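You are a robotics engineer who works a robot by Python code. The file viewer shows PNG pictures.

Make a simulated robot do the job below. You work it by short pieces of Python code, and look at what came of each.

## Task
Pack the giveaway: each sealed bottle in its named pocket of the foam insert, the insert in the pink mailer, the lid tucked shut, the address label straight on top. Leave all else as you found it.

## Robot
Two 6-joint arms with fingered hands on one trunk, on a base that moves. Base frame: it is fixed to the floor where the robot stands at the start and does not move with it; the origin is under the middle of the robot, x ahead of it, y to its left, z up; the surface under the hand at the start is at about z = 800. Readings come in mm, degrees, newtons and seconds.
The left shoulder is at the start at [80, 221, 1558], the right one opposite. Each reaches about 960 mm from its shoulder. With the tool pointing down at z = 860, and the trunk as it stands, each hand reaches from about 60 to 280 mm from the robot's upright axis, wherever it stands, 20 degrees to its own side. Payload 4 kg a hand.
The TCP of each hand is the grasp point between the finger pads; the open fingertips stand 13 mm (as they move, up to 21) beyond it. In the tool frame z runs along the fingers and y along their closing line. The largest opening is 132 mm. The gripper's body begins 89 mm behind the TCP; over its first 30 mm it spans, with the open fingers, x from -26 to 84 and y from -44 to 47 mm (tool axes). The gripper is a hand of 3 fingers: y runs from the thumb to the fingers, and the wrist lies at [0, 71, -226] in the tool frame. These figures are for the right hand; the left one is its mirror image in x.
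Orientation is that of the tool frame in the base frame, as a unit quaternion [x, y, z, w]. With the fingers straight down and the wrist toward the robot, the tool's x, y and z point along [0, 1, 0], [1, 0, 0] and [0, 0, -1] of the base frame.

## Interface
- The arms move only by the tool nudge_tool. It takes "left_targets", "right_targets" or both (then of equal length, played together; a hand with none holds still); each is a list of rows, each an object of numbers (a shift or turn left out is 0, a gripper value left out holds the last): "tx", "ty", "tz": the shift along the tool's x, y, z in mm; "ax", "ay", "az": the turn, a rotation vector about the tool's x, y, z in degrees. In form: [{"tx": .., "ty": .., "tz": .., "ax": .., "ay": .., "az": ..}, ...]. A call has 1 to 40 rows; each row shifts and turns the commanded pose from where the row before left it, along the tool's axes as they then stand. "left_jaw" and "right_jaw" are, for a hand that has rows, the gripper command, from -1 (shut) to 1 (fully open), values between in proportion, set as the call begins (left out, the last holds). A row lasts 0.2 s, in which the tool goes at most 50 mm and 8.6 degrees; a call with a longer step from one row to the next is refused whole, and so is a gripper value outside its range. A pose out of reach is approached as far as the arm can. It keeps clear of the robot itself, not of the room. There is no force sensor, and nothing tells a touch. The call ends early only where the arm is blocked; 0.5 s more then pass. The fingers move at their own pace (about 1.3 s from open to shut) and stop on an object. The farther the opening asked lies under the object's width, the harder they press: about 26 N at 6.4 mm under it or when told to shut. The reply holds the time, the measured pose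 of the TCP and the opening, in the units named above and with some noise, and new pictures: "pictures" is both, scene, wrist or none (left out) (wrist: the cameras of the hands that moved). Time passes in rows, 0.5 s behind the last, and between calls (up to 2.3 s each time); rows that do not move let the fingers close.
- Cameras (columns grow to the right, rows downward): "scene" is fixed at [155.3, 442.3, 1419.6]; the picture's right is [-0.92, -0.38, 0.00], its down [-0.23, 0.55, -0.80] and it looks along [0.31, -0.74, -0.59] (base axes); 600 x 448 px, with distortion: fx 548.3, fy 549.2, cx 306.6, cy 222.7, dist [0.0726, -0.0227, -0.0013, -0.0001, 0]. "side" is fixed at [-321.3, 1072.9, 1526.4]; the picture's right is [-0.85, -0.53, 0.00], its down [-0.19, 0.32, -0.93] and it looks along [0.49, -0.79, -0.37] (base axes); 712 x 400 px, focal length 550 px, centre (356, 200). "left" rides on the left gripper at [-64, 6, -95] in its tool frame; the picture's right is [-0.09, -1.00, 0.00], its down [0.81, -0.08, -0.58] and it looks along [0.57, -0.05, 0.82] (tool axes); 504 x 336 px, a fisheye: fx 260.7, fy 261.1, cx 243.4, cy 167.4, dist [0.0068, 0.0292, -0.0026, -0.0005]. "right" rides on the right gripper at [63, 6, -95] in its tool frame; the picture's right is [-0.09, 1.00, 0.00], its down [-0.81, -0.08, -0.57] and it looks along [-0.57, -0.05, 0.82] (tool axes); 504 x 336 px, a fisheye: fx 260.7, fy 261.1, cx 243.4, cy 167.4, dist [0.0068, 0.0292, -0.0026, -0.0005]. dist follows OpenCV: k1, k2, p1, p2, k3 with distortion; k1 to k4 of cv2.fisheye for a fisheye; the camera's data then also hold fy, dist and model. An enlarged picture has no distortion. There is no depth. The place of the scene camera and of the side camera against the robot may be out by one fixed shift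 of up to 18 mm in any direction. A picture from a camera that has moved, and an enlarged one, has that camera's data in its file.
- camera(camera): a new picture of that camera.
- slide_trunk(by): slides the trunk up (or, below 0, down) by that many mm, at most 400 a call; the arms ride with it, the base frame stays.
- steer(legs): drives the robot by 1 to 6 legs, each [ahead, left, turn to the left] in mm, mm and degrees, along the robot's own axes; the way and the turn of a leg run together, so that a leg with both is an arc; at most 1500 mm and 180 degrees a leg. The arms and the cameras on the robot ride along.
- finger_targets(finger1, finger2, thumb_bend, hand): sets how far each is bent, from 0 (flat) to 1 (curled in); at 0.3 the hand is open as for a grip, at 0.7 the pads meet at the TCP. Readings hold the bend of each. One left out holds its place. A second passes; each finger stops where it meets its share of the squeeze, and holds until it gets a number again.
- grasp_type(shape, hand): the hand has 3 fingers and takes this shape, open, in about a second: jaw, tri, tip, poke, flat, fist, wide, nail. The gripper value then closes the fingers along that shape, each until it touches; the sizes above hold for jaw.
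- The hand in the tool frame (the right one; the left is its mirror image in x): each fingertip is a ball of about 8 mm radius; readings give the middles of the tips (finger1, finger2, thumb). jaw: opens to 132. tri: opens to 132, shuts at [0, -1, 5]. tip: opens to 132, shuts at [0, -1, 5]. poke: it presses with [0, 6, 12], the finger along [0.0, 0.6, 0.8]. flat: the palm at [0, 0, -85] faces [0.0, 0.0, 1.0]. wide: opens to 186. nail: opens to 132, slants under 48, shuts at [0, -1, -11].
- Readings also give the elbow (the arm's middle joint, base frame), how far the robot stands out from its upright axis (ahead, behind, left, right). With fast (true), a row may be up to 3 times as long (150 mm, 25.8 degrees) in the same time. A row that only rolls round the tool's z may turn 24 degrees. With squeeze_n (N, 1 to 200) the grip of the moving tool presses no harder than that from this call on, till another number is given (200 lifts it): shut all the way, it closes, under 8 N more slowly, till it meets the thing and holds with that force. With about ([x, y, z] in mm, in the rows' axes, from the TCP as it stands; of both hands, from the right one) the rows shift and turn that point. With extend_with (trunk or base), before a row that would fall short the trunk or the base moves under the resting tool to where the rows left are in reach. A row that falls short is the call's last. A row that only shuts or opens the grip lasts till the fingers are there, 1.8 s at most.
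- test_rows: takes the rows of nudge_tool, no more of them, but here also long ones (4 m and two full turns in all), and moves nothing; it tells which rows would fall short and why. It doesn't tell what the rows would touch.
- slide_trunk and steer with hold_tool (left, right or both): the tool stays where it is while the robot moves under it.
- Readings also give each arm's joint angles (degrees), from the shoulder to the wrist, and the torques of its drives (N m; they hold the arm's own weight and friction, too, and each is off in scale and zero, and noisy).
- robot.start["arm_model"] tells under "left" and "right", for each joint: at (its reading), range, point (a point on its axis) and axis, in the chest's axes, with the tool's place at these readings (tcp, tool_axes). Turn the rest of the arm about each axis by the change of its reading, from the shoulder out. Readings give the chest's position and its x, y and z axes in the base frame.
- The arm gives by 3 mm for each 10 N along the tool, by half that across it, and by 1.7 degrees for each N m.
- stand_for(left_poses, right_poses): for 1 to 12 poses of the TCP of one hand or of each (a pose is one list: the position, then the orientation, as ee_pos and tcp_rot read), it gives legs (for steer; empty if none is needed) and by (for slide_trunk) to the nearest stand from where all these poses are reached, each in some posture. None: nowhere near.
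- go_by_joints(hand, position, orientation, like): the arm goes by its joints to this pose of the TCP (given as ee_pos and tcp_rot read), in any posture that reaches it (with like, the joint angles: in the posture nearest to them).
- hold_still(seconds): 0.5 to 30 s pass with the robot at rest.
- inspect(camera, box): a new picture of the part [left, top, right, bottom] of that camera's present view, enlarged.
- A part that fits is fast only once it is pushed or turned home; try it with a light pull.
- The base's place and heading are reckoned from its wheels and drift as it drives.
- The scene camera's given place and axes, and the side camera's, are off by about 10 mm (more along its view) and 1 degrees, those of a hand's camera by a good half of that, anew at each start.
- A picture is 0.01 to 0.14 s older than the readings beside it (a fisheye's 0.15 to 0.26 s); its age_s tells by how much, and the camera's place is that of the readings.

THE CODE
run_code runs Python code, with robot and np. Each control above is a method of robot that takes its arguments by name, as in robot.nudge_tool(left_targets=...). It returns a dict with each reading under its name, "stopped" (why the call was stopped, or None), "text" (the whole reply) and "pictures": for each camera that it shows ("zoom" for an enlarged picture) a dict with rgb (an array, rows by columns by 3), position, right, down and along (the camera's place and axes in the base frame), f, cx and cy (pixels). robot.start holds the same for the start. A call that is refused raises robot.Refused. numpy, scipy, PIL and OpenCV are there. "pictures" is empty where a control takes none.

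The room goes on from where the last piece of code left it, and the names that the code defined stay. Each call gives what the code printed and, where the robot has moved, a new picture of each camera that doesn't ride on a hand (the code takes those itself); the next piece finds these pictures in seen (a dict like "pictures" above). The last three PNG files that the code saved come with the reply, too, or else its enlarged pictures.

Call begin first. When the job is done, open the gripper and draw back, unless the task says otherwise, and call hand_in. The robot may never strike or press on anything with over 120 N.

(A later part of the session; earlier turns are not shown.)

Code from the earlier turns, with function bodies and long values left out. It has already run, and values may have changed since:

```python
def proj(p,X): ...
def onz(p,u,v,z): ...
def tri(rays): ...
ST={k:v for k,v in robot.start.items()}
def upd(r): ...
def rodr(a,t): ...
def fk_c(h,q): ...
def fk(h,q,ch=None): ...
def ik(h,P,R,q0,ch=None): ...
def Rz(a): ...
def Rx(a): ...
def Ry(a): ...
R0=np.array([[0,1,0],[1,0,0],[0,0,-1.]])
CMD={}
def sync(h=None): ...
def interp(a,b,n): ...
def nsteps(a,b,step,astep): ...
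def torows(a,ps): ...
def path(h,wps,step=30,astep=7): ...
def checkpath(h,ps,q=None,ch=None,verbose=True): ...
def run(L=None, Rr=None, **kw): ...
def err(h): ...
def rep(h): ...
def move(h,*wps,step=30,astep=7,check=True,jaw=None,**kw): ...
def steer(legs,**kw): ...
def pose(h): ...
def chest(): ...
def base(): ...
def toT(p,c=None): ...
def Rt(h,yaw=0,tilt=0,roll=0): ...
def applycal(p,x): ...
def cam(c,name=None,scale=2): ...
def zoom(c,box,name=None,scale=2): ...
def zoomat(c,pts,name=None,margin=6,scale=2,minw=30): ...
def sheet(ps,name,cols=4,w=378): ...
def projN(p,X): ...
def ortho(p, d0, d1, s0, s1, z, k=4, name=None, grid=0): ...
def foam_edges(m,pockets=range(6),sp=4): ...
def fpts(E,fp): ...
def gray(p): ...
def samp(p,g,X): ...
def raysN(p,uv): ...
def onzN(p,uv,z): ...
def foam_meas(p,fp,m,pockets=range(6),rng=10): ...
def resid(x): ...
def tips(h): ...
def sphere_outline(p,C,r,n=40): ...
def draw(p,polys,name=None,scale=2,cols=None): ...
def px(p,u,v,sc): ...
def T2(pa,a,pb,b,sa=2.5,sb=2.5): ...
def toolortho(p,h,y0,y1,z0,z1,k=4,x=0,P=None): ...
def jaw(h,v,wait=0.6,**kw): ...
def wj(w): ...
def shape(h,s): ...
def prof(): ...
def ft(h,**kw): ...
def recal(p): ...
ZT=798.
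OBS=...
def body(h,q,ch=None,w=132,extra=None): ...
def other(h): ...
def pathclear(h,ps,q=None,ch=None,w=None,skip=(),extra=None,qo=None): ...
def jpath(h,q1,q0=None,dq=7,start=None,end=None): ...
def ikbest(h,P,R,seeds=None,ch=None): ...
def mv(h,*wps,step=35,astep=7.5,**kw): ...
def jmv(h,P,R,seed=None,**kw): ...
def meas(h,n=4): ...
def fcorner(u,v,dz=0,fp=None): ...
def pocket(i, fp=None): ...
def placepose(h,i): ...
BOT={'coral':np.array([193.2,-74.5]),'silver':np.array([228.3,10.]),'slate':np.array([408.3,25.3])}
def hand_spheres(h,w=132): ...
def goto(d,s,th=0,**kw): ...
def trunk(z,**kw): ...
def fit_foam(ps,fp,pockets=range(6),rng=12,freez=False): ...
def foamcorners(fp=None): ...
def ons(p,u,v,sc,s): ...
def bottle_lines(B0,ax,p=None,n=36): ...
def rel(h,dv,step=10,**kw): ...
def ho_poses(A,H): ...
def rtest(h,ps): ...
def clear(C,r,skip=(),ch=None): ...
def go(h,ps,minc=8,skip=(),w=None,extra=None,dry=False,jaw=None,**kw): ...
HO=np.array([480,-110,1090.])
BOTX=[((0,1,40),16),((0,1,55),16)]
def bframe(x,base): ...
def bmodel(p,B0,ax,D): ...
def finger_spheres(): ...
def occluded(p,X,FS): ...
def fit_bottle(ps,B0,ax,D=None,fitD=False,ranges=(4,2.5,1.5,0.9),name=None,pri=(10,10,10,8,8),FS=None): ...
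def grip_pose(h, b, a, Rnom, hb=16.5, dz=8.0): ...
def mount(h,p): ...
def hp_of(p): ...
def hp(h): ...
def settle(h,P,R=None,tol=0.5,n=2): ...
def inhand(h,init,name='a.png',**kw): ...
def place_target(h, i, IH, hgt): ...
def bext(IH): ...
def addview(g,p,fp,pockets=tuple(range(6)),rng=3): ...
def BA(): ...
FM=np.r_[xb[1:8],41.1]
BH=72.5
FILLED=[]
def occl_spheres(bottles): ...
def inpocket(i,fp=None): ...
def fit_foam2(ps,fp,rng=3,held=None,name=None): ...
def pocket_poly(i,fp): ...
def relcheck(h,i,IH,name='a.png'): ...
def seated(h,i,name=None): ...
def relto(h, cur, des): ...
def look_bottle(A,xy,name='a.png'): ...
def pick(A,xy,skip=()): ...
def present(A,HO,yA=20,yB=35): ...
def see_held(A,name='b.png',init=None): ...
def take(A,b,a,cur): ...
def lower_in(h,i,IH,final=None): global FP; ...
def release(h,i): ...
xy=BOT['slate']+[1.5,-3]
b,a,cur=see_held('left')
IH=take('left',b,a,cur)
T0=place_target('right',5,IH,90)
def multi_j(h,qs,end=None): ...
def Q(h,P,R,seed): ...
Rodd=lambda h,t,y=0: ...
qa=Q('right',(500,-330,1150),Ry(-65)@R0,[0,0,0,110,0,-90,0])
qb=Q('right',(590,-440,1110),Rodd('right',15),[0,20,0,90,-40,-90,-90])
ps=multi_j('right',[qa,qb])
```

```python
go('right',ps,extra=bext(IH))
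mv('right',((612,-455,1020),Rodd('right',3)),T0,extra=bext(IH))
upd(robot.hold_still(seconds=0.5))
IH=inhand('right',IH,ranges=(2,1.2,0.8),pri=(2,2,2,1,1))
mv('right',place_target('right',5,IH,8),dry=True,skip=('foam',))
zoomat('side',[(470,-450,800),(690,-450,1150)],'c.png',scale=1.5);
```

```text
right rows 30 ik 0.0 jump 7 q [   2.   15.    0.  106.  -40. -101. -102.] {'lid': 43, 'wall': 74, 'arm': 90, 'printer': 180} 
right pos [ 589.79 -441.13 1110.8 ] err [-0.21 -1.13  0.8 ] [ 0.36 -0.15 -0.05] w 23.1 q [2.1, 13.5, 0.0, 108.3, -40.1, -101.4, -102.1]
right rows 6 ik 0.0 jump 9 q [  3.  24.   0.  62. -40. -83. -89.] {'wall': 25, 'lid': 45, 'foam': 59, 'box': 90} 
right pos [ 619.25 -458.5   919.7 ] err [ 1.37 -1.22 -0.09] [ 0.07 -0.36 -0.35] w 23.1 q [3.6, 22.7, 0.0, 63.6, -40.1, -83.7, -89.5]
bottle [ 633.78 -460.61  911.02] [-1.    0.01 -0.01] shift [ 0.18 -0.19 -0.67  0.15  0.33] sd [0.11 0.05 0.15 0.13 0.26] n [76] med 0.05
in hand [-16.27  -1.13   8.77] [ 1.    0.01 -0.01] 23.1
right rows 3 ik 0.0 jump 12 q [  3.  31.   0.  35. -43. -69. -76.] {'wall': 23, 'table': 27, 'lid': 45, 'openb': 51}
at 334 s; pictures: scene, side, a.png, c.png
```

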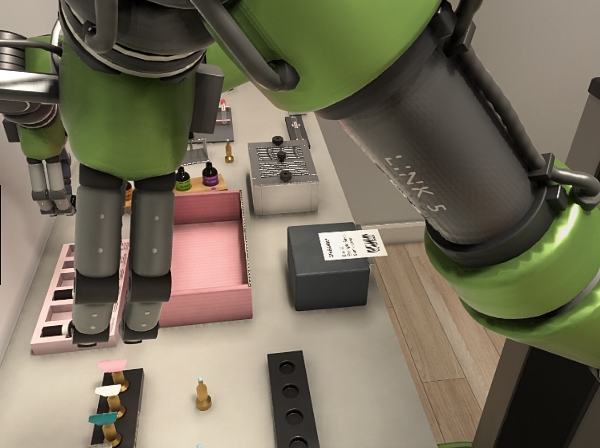

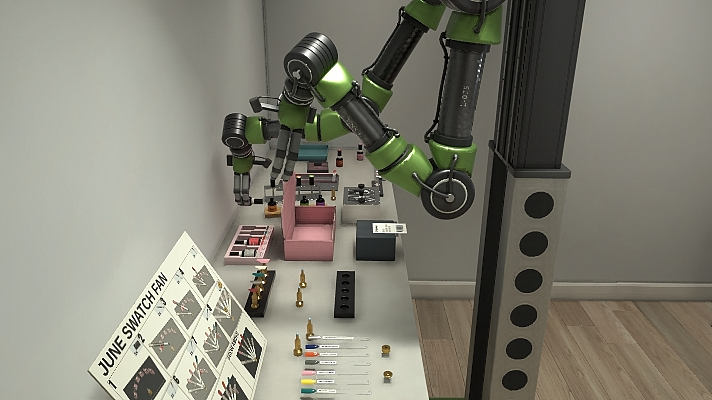

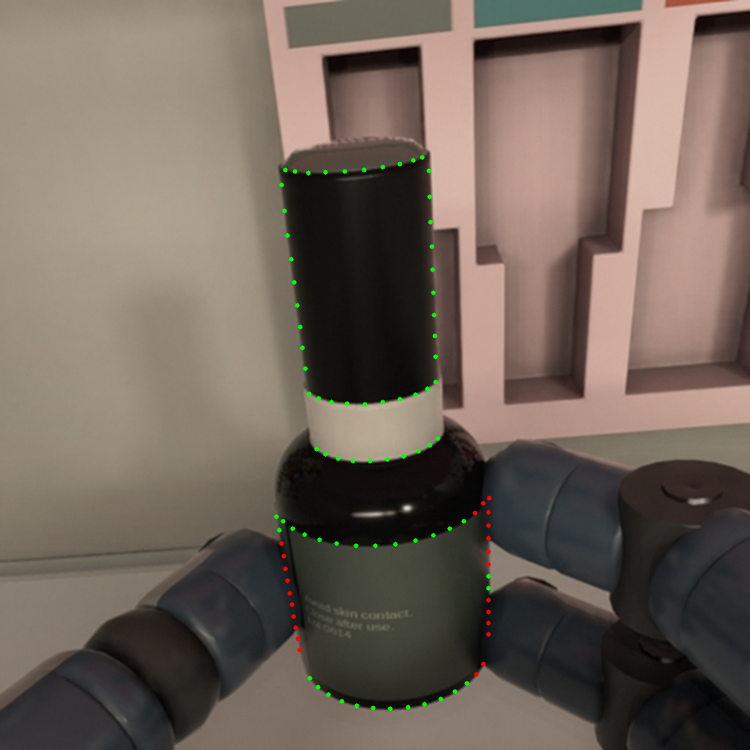

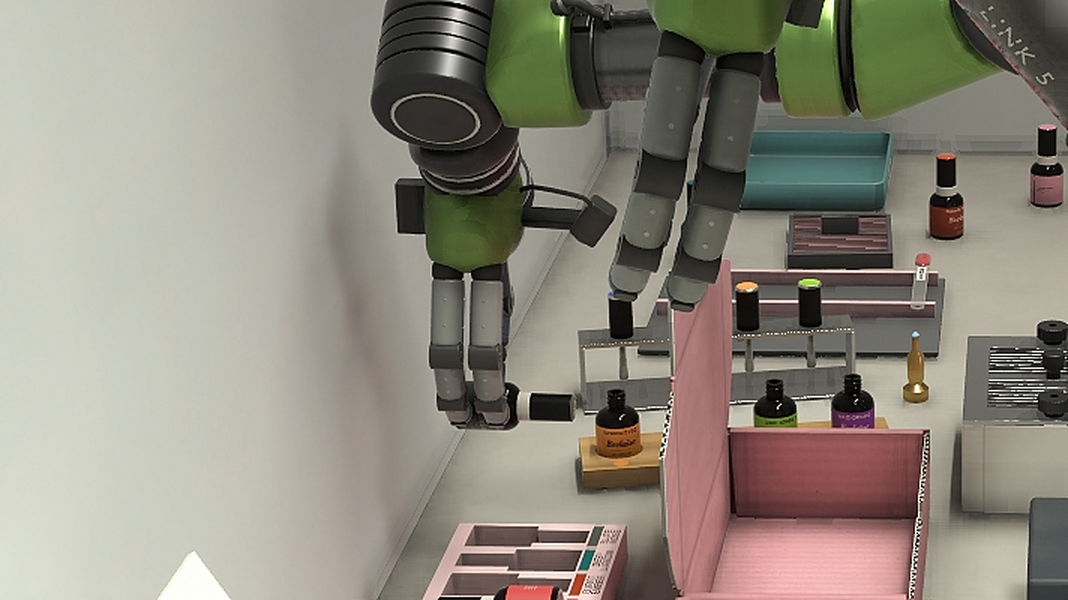

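```python
FP=np.array([591.0,-370.0,822.,-0.25])
def relcheck(h,i,IH,name='a.png'):
    P,R=hp(h); b=P+R@IH[0]; a=R@IH[1]
    v=zoomat(h,[b,b+a*73],margin=30); z=zoomat(h,[fcorner(u,np.clip((2.5-i)*FM[2]+w,-108,108)) for u in (-53,53) for w in(-85,85)],margin=4)
    P,R=hp_of(v); b,a=fit_bottle([v],b,a,ranges=(1.2,0.8),pri=(.6,.6,.6,.3,.3))
    fp=fit_foam2([z],FP,held=(b,a),rng=5); c,pa=pocket(i,fp); m=b+a*BH/2; e=m-c; lat=np.cross([0,0,1],pa)
    print('offset along %.2f lateral %.2f height %.2f  yaw %.2f pitch %.2f'%(e@pa,e@lat,e[2],np.degrees(np.arcsin(a@lat)),np.degrees(np.arcsin(a[2]))))
    draw(v,[pocket_poly(i,fp),foamcorners(fp)]+bottle_lines(b,a)[-1:],name)
    return (R.T@(b-P),R.T@a),fp,e,(b,a,pa)
IH,e=lower_in('right',5,IH)
zoomat('side',[(540,-450,800),(650,-450,860)],'c.png',scale=1.5);
```

```text
right rows 4 ik 0.0 jump 6 q [  3.  28.   0.  43. -42. -73. -80.] {'wall': 25, 'table': 43, 'lid': 44, 'openb': 56} 
right pos [ 620.02 -458.03  855.4 ] err [ 3.59 -0.85  0.84] [ 0.03 -0.    0.2 ] w 23.1 q [3.6, 27.2, 0.0, 45.6, -41.8, -73.5, -81.3]
bottle [ 634.25 -460.    846.34] [-1.  0. -0.] shift [ 0.05  0.03 -0.05 -0.02  0.05] sd [0.09 0.06 0.14 0.12 0.2 ] n [76] med 0.05
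foam [ 590.83 -370.44  821.23   -0.22] sd [0.08 0.05 0.12 0.07] n [76] med 0.04
offset along -1.57 lateral 1.39 height 25.11  yaw 0.05 pitch -0.00
bottle [ 631.63 -459.49  836.76] [-1.  0. -0.] shift [ 0.05 -0.03 -0.08  0.03  0.09] sd [0.09 0.06 0.14 0.13 0.2 ] n [77] med 0.08
foam [ 589.96 -371.42  821.64   -0.24] sd [0.07 0.06 0.11 0.07] n [71] med 0.04
offset along 0.16 lateral -0.11 height 15.03  yaw 0.05 pitch -0.13
bottle [ 633.03 -458.32  830.68] [-1.  0.  0.] shift [ 0.    0.16  0.39 -0.16 -0.08] sd [0.1  0.06 0.14 0.13 0.2 ] n [76] med 0.05
foam [ 591.16 -370.41  822.81   -0.32] sd [0.07 0.06 0.1  0.07] n [74] med 0.04
offset along -0.16 lateral -0.24 height 7.87  yaw 0.18 pitch 0.00
IH (array([-16.38,  -0.89,   8.52]), array([ 1.  ,  0.01, -0.01]))
at 338 s; pictures: scene, side, a.png, c.png
```

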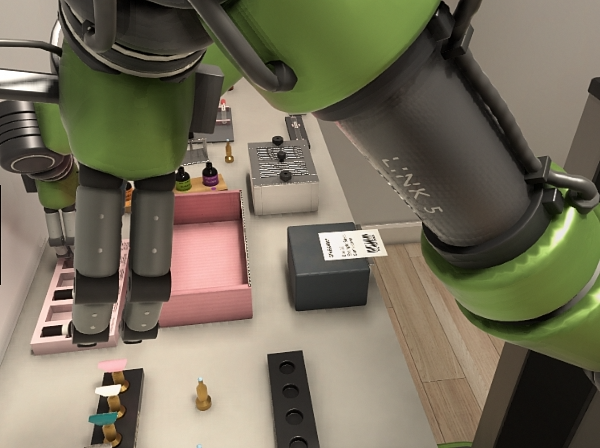

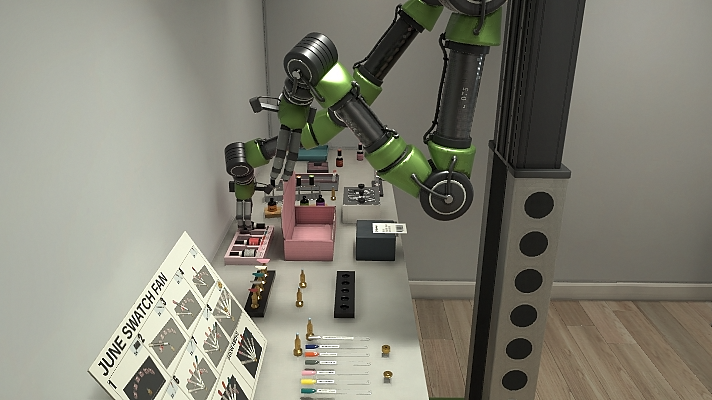

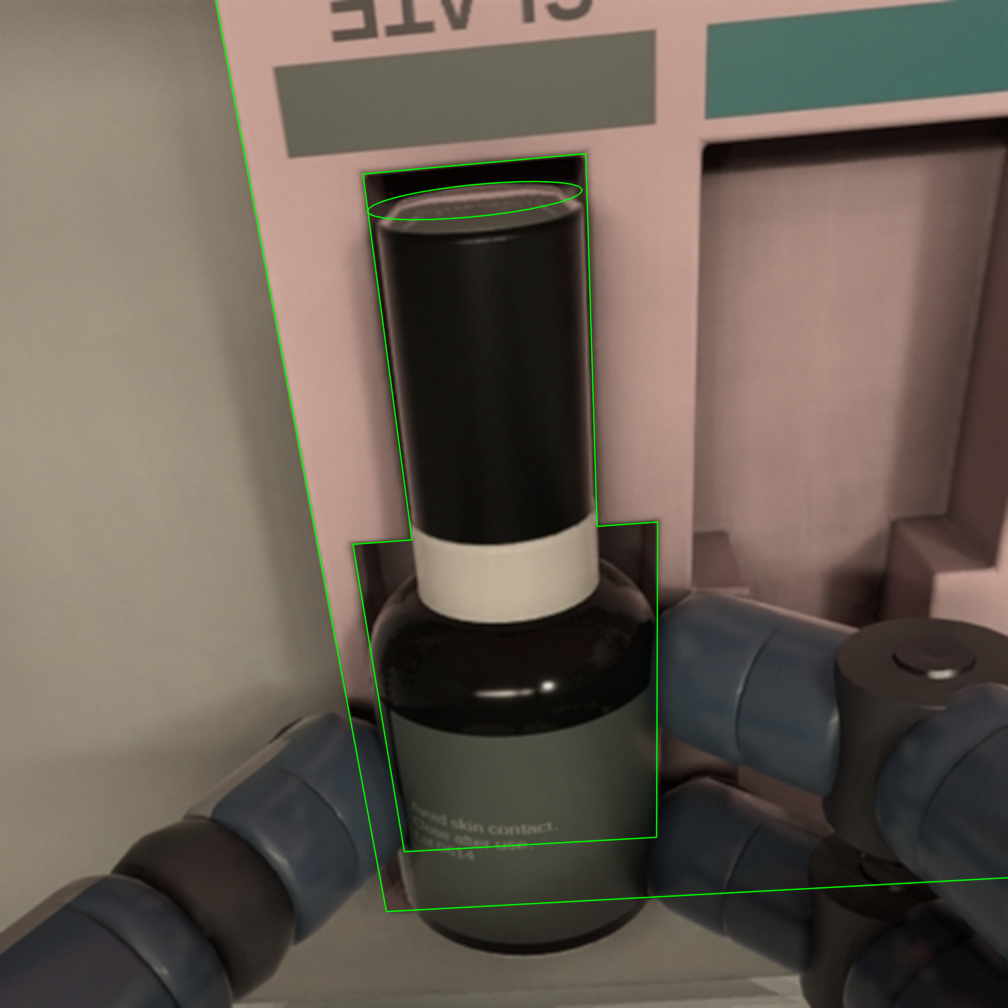

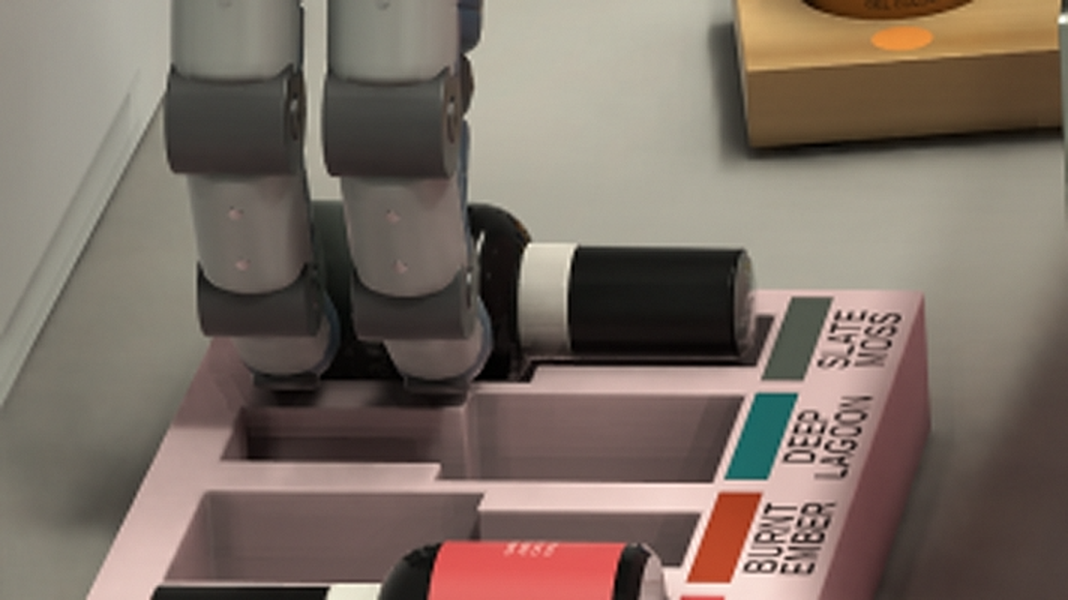

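```python
def release(h,i):
    jaw(h,wj(38),wait=0.7); FILLED.append(i)
    c,a=pocket(i); zoomat(h,[c+a*u+np.array([0,w,0]) for u in(-42,42) for w in (-25,25)],'a.png',margin=6,scale=1.5)
    mv(h,(CMD[h][0]+[0,0,70],None),step=20,skip=('foam',),minc=4)
release('right',5)
mv('right',((612,-455,1020),Rodd('right',3)),((590,-440,1110),Rodd('right',15)))
qa=Q('right',(520,-380,1160),Ry(-60)@R0,[0,0,0,110,0,-90,0]); Pe=(np.array([480,-370,1150.]),Rt('right',0,38)); qb=Q('right',*Pe,[10,0,0,120,45,-90,80])
go('right',multi_j('right',[qa,qb],end=Pe))
jmv('left',(470,90,1160),Rt('left',0,38))
zoomat('side',foamcorners(),'b.png',scale=1.7)
zf=zoom('scene',[110,40,320,130],'c.png',2.2)
```

```text
right rows 4 ik 0.0 jump 6 q [  3.  24.   0.  60. -40. -82. -89.] {'wall': 26, 'lid': 43, 'table': 45, 'openb': 56} 
right pos [ 617.2  -456.88  910.5 ] err [ 2.18 -0.97  1.95] [ 0.03 -0.    0.03] w 37.5 q [3.4, 22.9, 0.0, 62.1, -40.1, -82.9, -89.3]
right rows 7 ik 0.0 jump 9 q [   2.   14.    0.  107.  -40. -101. -102.] {'wall': 29, 'lid': 41, 'foam': 87, 'openb': 99} 
right pos [ 589.87 -440.24 1110.  ] err [-0.13 -0.24  0.  ] [ 0.32 -0.27  0.09] w 37.5 q [2.2, 13.7, 0.0, 108.3, -40.0, -101.4, -102.4]
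right rows 26 ik 0.0 jump 8 q [ 19. -11.   0. 136.  51. -99.  77.] {'wall': 74, 'lid': 77, 'printer': 206, 'openb': 251} 
right pos [ 482.59 -370.92 1151.4 ] err [ 2.59 -0.92  1.4 ] [ 0.27 -0.04 -0.07] w 37.5 q [19.6, -11.5, 0.0, 137.1, 51.1, -99.3, 77.3]
left rows 6 ik 0.0 jump 7 q [ 17. -13.   0. 140.  49. -99.  80.] {'poster': 71, 'wall': 198, 'arm': 272, 'lid': 288} 
left pos [ 471.93   91.58 1158.3 ] err [ 1.93  1.58 -1.7 ] [-0.02 -0.26  0.25] w 44.8 q [17.5, -13.5, 0.0, 140.2, 49.7, -98.5, 79.3]
at 351 s; pictures: scene, side, a.png, b.png, c.png
```

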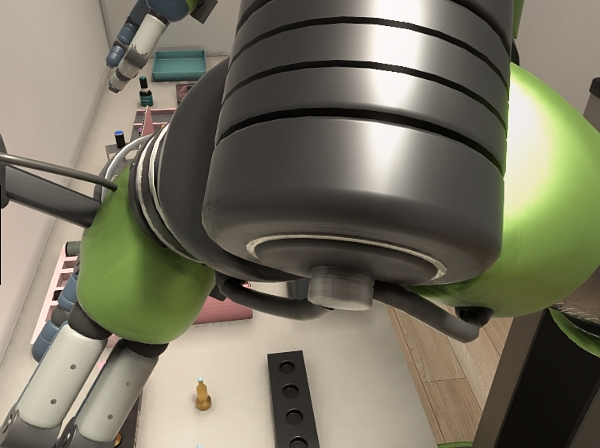

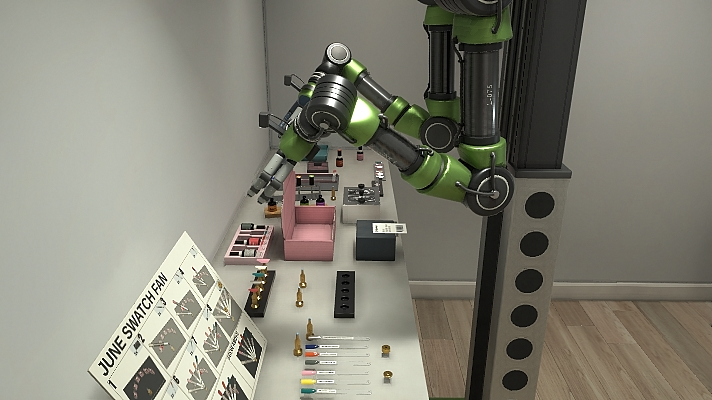

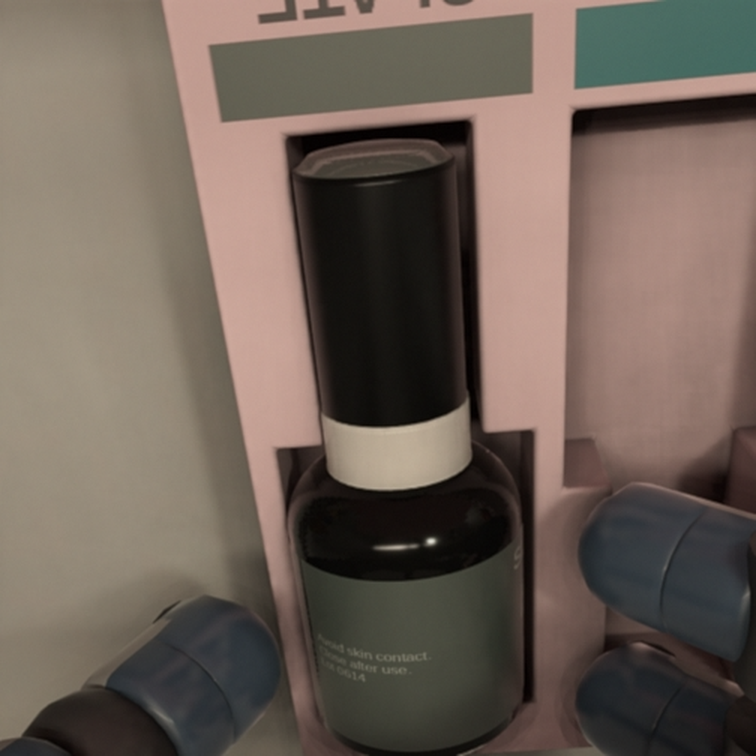

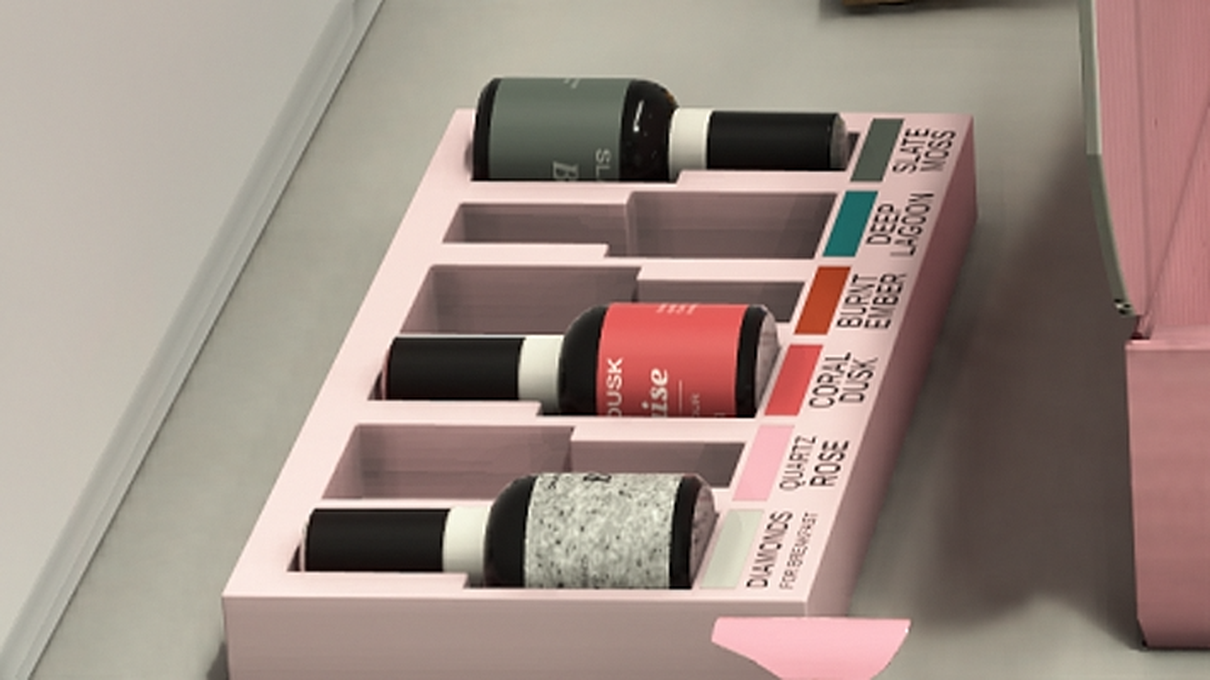

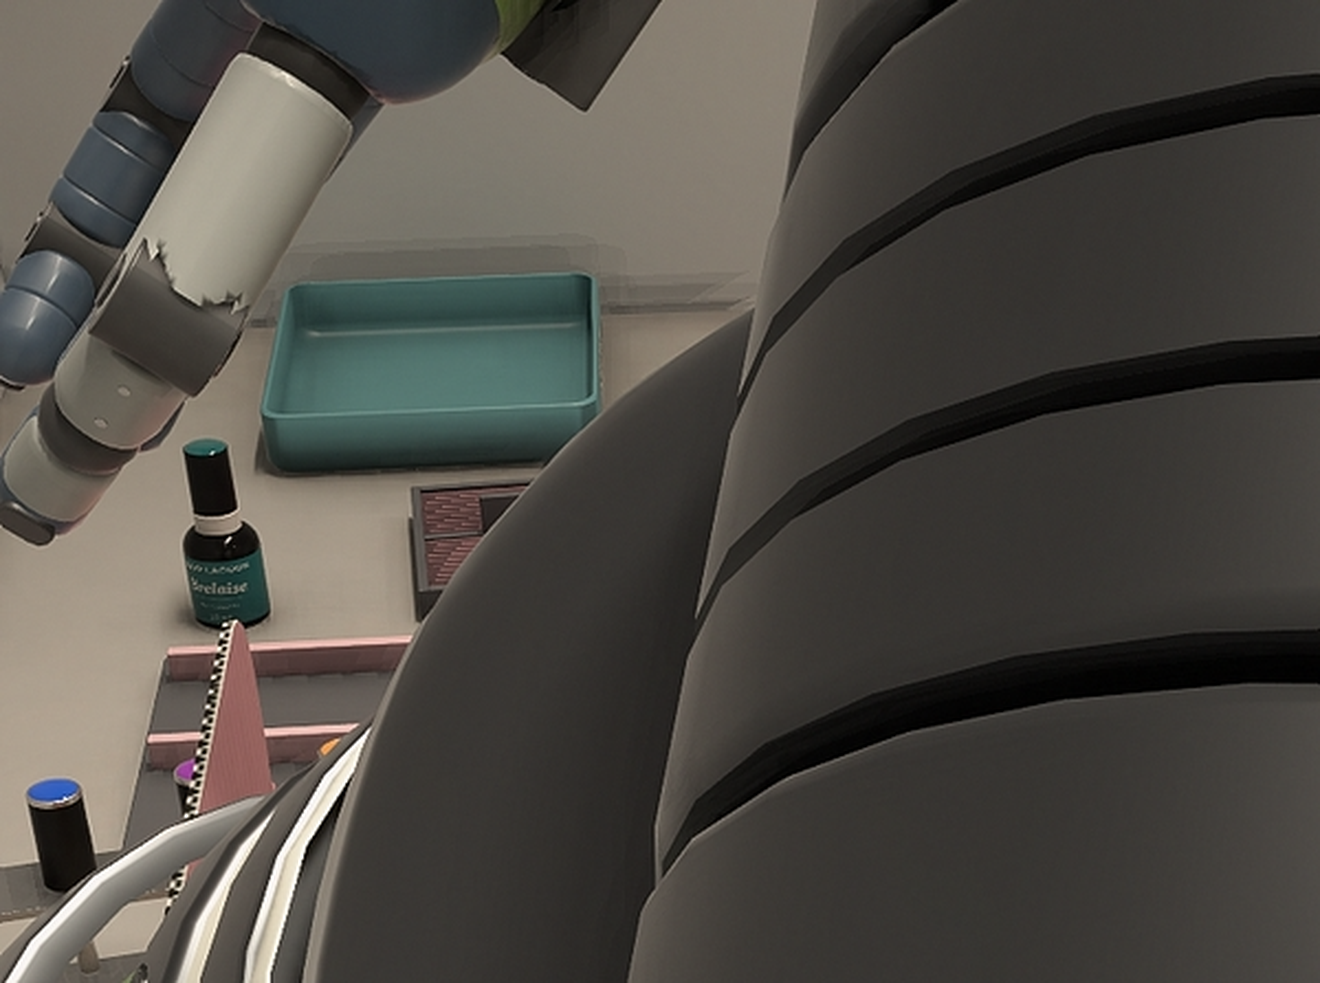

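```python
o,d=px(zf,206,447,2.2); print('teal',o+d*(870-o[2])/d[2]); BOT['teal']=(o+d*(870-o[2])/d[2])[:2]
o,d=px(zf,680,310,2.2); print('end wall',o+d*(798-o[2])/d[2])
BOT['orange']=np.array([349.7,-1115.5]); BOT['pink']=np.array([267.6,-1198.8])
goto(15,-640)
mv('left',((520,-380,1110),Rt('left',0,28))); upd(robot.hold_still(seconds=0.5))
z=zoomat('left',foamcorners(),margin=14); fp=fit_foam2([z],FP,rng=12); draw(z,[foamcorners(fp)],'a.png')
cam('right','b.png');
```

```text
teal [  557.02 -1064.89   870.  ]
end wall [  368.8  -1401.15   798.  ]
base [  11.66 -623.2    -0.5 ] None
left rows 3 ik 0.0 jump 6 q [  16.   -2.    0.  124.   47. -103.   83.] {'lid': 58, 'wall': 145, 'printer': 203, 'box': 233} 
left pos [ 520.25 -379.97 1110.4 ] err [0.25 0.03 0.4 ] [ 0.15  0.06 -0.1 ] w 44.8 q [17.0, -2.3, 0.0, 124.7, 47.4, -102.9, 82.6]
foam [ 592.54 -363.18  821.66   -0.26] sd [0.05 0.04 0.18 0.04] n [138] med 0.06
at 356 s; pictures: scene, side, a.png, b.png
```

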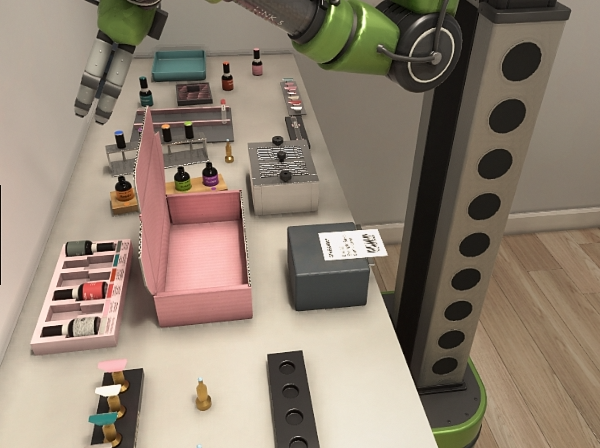

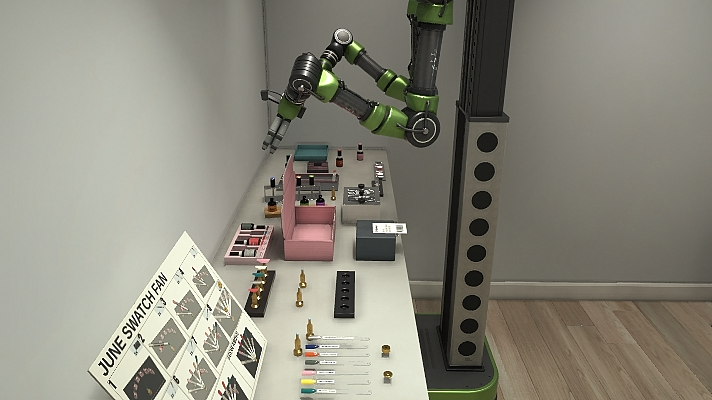

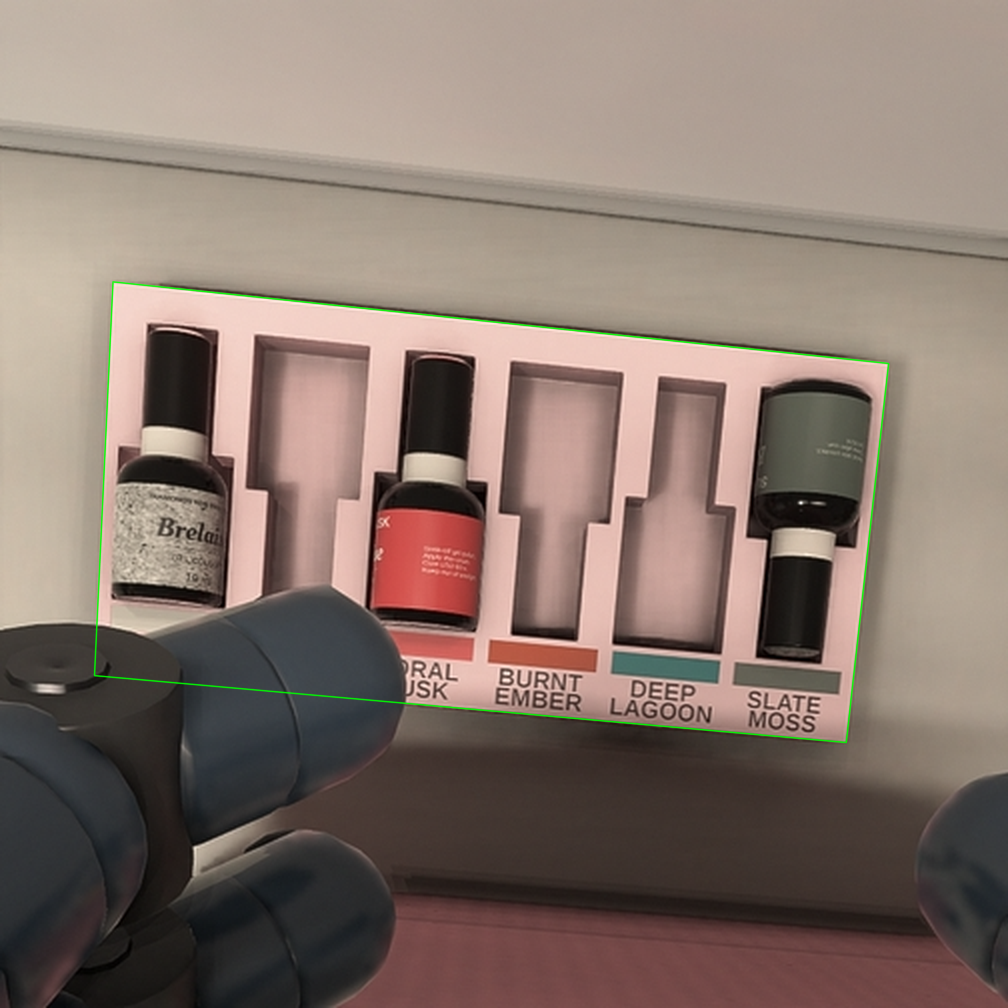

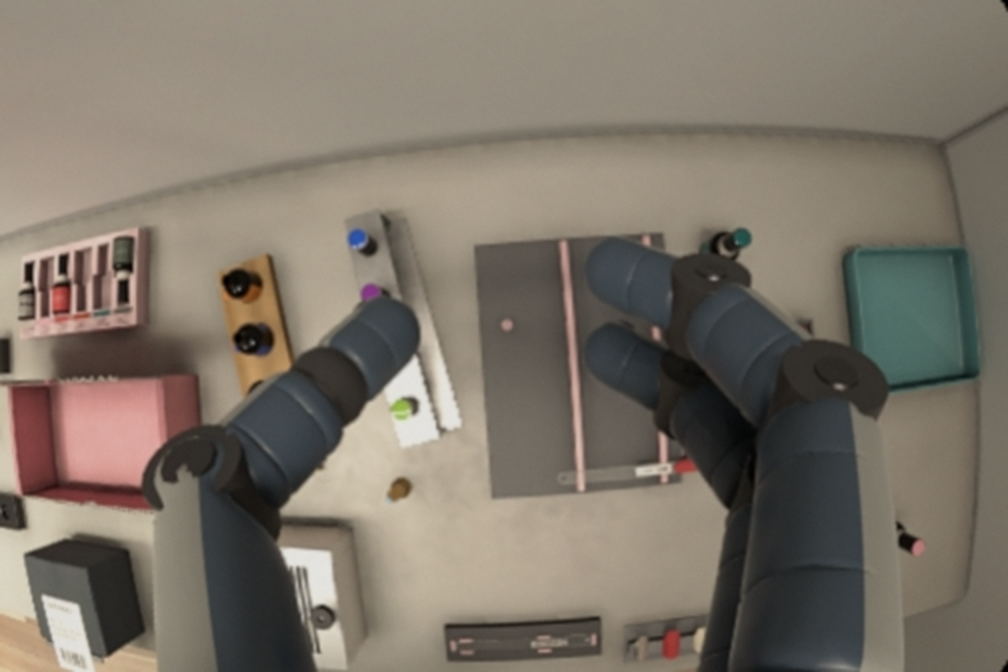

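```python
def shiftmap(dd,ds):
    for k,b in OBS.items(): OBS[k]=((b[0][0]+dd,b[0][1]+dd),(b[1][0]+ds,b[1][1]+ds),b[2])
OBS['endwall']=((-2000,900),(-1600,-1385),(0,2500)); OBS['tray']=((400,560),(-1370,-1190),(ZT,840)); OBS['cards']=((370,480),(-1160,-1040),(ZT,835)); OBS['plate']=((340,590),(-1030,-830),(ZT,830))
shiftmap(fp[0]-592.5,fp[1]+369.5); FP=fp.copy(); FP[2]=822
for k in ['teal','orange','pink']: BOT[k]=BOT[k]+[1,5]
mv('left',((500,-400,1120),Rt('left',0,38)))
for k in ['teal','orange','pink']:
    for yaw in (-30,-50,-70):
        P=np.r_[BOT[k],980]; R=Rt('right',yaw,0); q,e=ik('right',P,R,[30,10,0,100,30,-80,120]); q2,e2=ik('right',np.r_[BOT[k],862],R,q)
        print(k,yaw,np.round(q),round(e,1),np.round(q2),round(e2,1))
        if max(e,e2)<1:
            ps=jpath('right',q,end=(P,R)); ps+=interp((P,R),(np.r_[BOT[k],862],R),4); go('right',ps,dry=True)
```

```text
left rows 2 ik 0.0 jump 5 q [ 16. -11.   0. 131.  48. -93.  75.] {'lid': 59, 'wall': 159, 'printer': 208, 'box': 236} 
left pos [ 500.45 -399.47 1120.2 ] err [0.45 0.53 0.2 ] [0.29 0.18 0.06] w 44.8 q [16.0, -11.7, 0.0, 131.7, 48.0, -93.4, 75.3]
teal -30 [ 32.  21.   0.  76.  40. -97.  93.] 0.0 [ 32.  26.   0.  49.  41. -80.  78.] 0.0
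right rows 13 ik 0.0 jump 9 q [ 32.  26.   0.  49.  41. -80.  78.] {'plate': 22, 'cards': 51, 'table': 51, 'wall': 57} 
teal -50 [ 31.  17.   0.  82.  38. -86. 110.] 0.0 [ 31.  20.   0.  57.  41. -69.  96.] 0.0
right rows 13 ik 0.0 jump 7 q [ 31.  20.   0.  57.  41. -69.  96.] {'plate': 25, 'cards': 46, 'table': 51, 'wall': 74} 
teal -70 [ 30.  14.   0.  86.  31. -75. 128.] 0.0 [ 30.  16.   0.  63.  36. -57. 116.] 0.0
right rows 15 ik 0.0 jump 7 q [ 30.  16.   0.  63.  36. -57. 116.] {'plate': 30, 'cards': 45, 'table': 51, 'wall': 71} 
orange -30 [  54.    3.    0.  100.   40. -115.   79.] 5.3 [  54.    4.    0.   80.   36. -101.   66.] 0.0
orange -50 [  55.   -1.    0.  104.   41. -104.   95.] 0.0 [ 55.   0.   0.  84.  40. -89.  82.] 0.0
right rows 13 ik 0.0 jump 6 q [ 55.   0.   0.  84.  40. -89.  82.] {'cards': 14, 'table': 51, 'plate': 67, 'tray': 72} 
orange -70 [ 55.  -4.   0. 108.  38. -92. 110.] 0.0 [ 55.  -4.   0.  88.  40. -76.  98.] 0.0
right rows 14 ik 0.0 jump 6 q [ 55.  -4.   0.  88.  40. -76.  98.] {'cards': 14, 'table': 51, 'plate': 74, 'tray': 79} 
pink -30 [  68.    6.    0.   93.   35. -115.   65.] 44.1 [  70.   10.    0.   72.   31. -108.   53.] 0.0
pink -50 [  71.    5.    0.   98.   41. -114.   82.] 0.0 [ 71.   6.   0.  77.  37. -98.  69.] 0.0
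right rows 16 ik 0.0 jump 6 q [ 71.   6.   0.  77.  37. -98.  69.] {'table': 51, 'cards': 77, 'endwall': 87, 'tray': 101} 
pink -70 [  72.    2.    0.  102.   41. -102.   97.] 0.0 [ 72.   2.   0.  81.  40. -87.  84.] 0.0
right rows 16 ik 0.0 jump 6 q [ 72.   2.   0.  81.  40. -87.  84.] {'table': 51, 'cards': 74, 'tray': 93, 'endwall': 100}
at 357 s; pictures: scene, side
```

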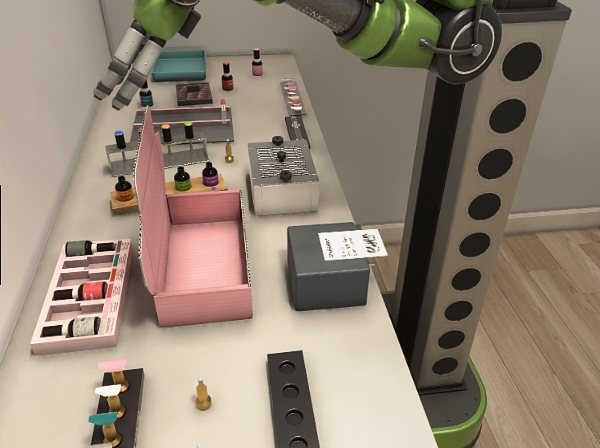

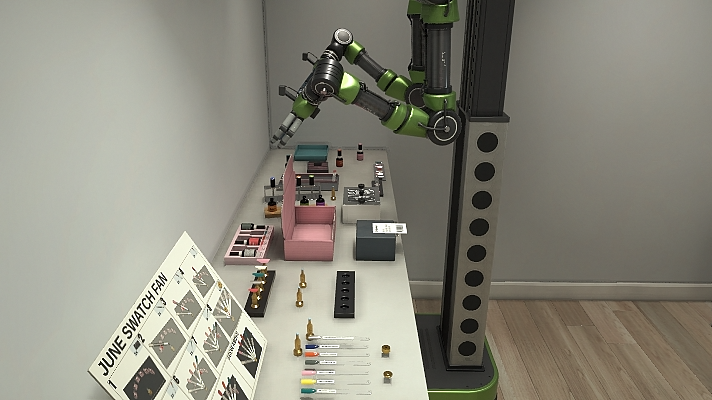

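```python
def over(A,xy,yaw):
    jmv(A,np.r_[xy,980],Rt(A,yaw,0),seed=[40,5,0,95,38,-90,105],jaw=wj(40))
    mv(A,(np.r_[xy,908],Rt(A,yaw,0))); upd(robot.hold_still(seconds=0.5))
    v=cam(A,'b.png'); return look_bottle(A,xy,'a.png')
b,cur=over('right',BOT['orange'],-65)
```

```text
right rows 10 ik 0.0 jump 4 q [ 55.  -3.   0. 107.  39. -95. 106.] {'cards': 132, 'tray': 152, 'plate': 156, 'table': 169} 
right pos [  351.36 -1113.21   978.6 ] err [ 0.66 -2.71 -1.4 ] [ 0.25  0.07 -0.05] w 39.2 q [55.9, -3.5, 0.0, 107.4, 39.8, -95.4, 105.6]
right rows 3 ik 0.0 jump 4 q [ 55.  -4.   0.  96.  39. -86.  98.] {'cards': 60, 'plate': 97, 'table': 97, 'tray': 98} 
right pos [  351.07 -1112.91   906.  ] err [ 0.37 -2.41 -2.  ] [ 0.16 -0.01  0.06] w 39.2 q [55.9, -3.7, 0.0, 95.7, 39.7, -86.1, 97.9]
bottle [  355.62 -1113.     797.55] [-0.  0.  1.] shift [ 4.9  -2.49  0.05  0.05  0.01] sd [0.15 0.21 0.68 0.27 0.26] n [17] med 0.09
at 362 s; pictures: scene, side, b.png, a.png
```

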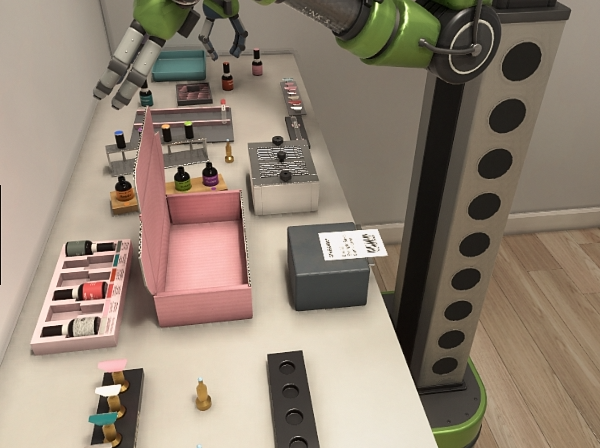

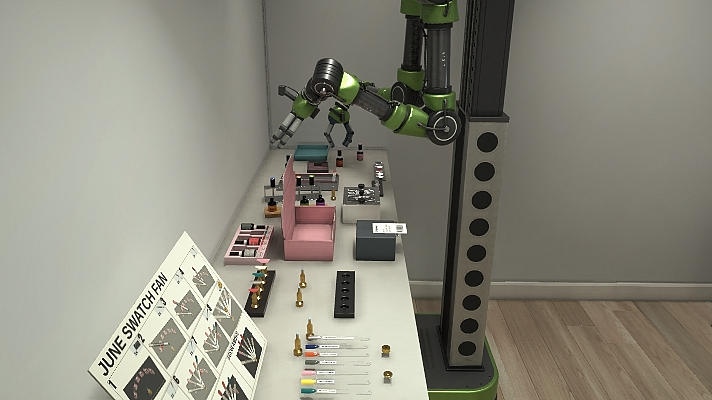

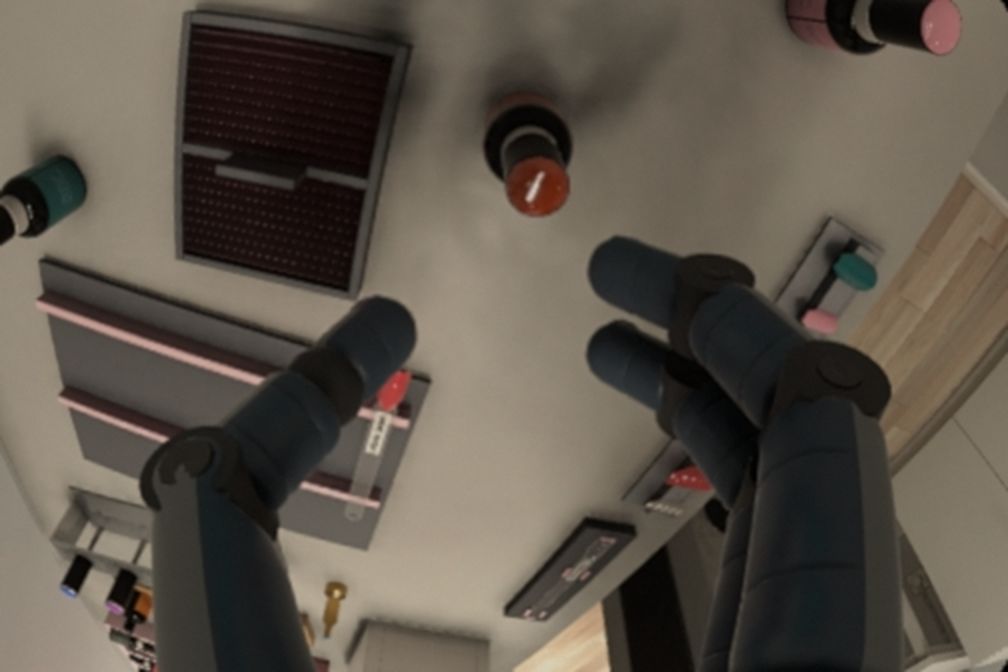

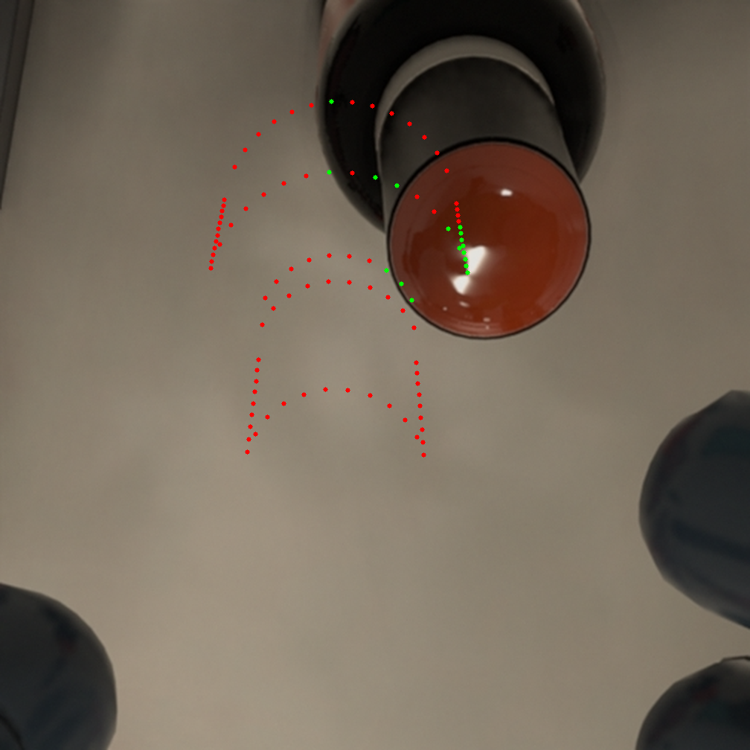

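```python
v=cam('right'); xo=onz(v,537/2-.25,186/2-.25,869.5); xp=onz(v,941/2-.25,27/2-.25,869.5); xt=onz(v,57/2,187/2,806); print(xo,xp,xt)
BOT['orange']=xo[:2]; BOT['pink']=xp[:2]
mv('right',(np.r_[xo[:2],906],None)); upd(robot.hold_still(seconds=0.5))
b,cur=look_bottle('right',xo[:2],'a.png')
```

```text
[  351.51 -1138.23   869.5 ] [  263.47 -1233.4    869.5 ] [  556.47 -1056.7    806.  ]
right rows 1 ik 0.0 jump 4 q [ 57.  -0.   0.  92.  40. -87.  96.] {'cards': 58, 'tray': 79, 'table': 95, 'plate': 117} 
right pos [  351.51 -1141.51   906.6 ] err [-0.   -3.28  0.6 ] [ 0.16 -0.01  0.06] w 39.2 q [58.3, -0.1, 0.0, 91.8, 39.9, -87.3, 95.9]
bottle [  349.5  -1139.23   797.82] [0. 0. 1.] shift [-2.   -0.99  0.32 -0.02 -0.02] sd [0.08 0.17 0.52 0.11 0.11] n [100] med 0.15
at 363 s; pictures: scene, side, a.png
```

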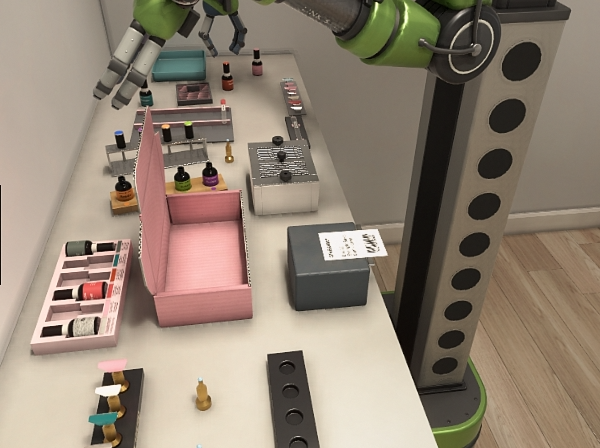

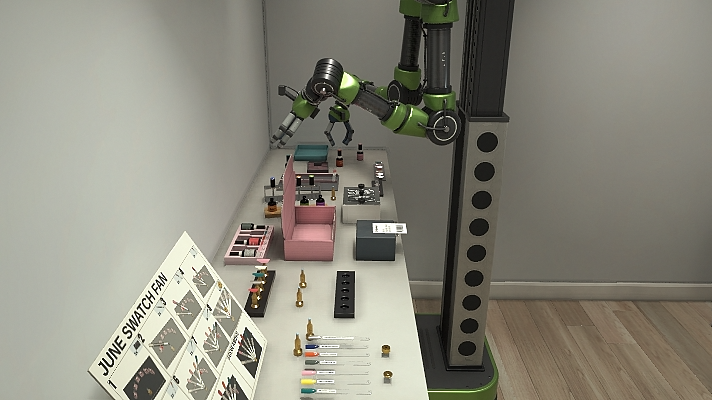

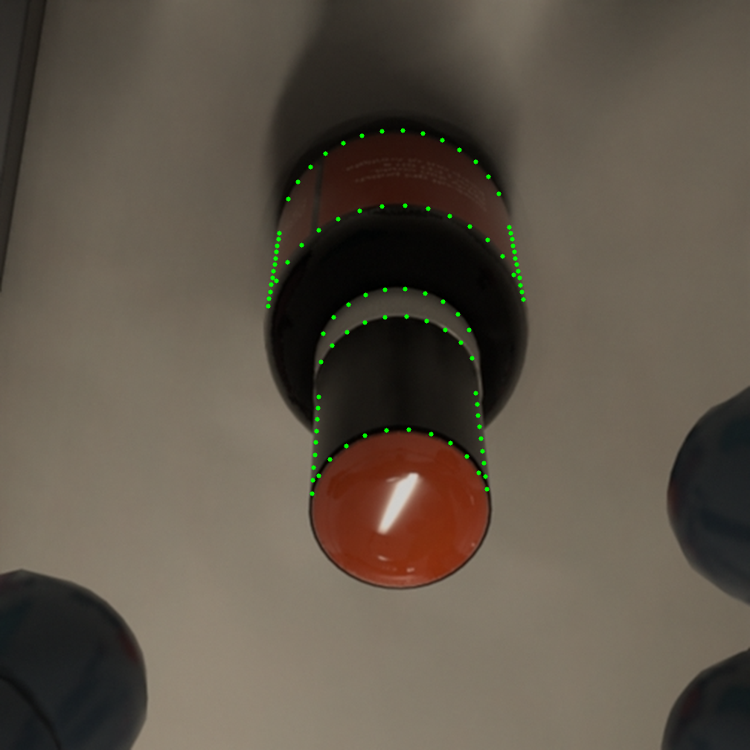

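```python
pick('right',b[:2])
HO2=np.array([480,-660,1108.])
def present2(A='right',HO=HO2,yA=20,yB=35):
    B=other(A); sg=-1; RB=Rt(B,yB*sg,90)
    P=CMD[A][0]; mv(A,(P+[0,0,60],None),((450,-930,1050),Rt(A,-45,0)),(HO+[0,0,49],Rt(A,yA*sg,0)),extra=BOTX)
    pre=(HO-70*RB[:,2],RB); q=ikbest(B,*pre,seeds=[[0,0,0,100,80,-60,0]])[0]
    go(B,jpath(B,q,end=pre),jaw=wj(52),w=60); upd(robot.hold_still(seconds=0.5))
present2(); b,a,cur=see_held('right')
```

```text
bottle [  349.45 -1139.23   797.89] [0. 0. 1.] shift [-0.03  0.01  0.39 -0.03 -0.04] sd [0.08 0.17 0.53 0.11 0.11] n [99] med 0.15
right rows 4 ik 0.0 jump 3 q [ 57.   0.   0.  84.  40. -81.  92.] {'cards': 18, 'table': 54, 'tray': 60, 'plate': 95} 
right pos [  351.57 -1136.85   864.  ] err [-0.04 -2.35 -1.04] [ 0.16 -0.01  0.06] w 39.2 q [57.9, 0.3, 0.0, 84.4, 40.3, -81.8, 91.7]
bottle [  349.14 -1137.17   798.53] [-0. -0.  1.] shift [-0.31  2.04  1.03 -0.01  0.03] sd [0.09 0.16 0.44 0.14 0.11] n [98] med 0.13
bottle in hand frame [-0.1   1.83 65.58]
8.2 [[12.0, 10.9, 5.0], [-12.2, 11.7, 5.1], [0.4, -12.3, 4.1]]
right pos [  350.98 -1135.89   903.3 ] err [-0.63 -1.4  -1.74] [-0.    0.    0.06] w 8.2 q [58.0, -0.7, 0.0, 92.2, 39.8, -87.1, 96.0]
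8.2
right rows 18 ik 0.0 jump 5 q [ -18.   12.    0.  121.   32. -104.  144.] {'cards': 33, 'tray': 64, 'table': 66, 'lid': 86} 
right pos [ 479.13 -660.27 1155.5 ] err [-0.87 -0.27 -1.5 ] [-0.11  0.31  0.12] w 8.1 q [-18.7, 11.1, 0.0, 122.6, 31.4, -104.1, 144.2]
left rows 12 ik 0.0 jump 7 q [ -8. -29.   0. 112.  93. -66.  -8.] {'arm': 40, 'lid': 50, 'wall': 157, 'printer': 172} 
left pos [ 421.64 -621.47 1108.  ] err [-1.02 -1.63  0.  ] [ 0.07  0.25 -0.02] w 51.0 q [-8.8, -29.2, 0.0, 112.1, 93.0, -65.8, -7.4]
bottle [ 478.11 -660.65 1093.42] [-0.01 -0.03  1.  ] shift [-1.29 -0.71  1.2  -0.18  2.02] sd [0.14 0.12 0.08 0.34 0.12] n [86] med 0.03
at 378 s; pictures: scene, side, a.png, b.png
```

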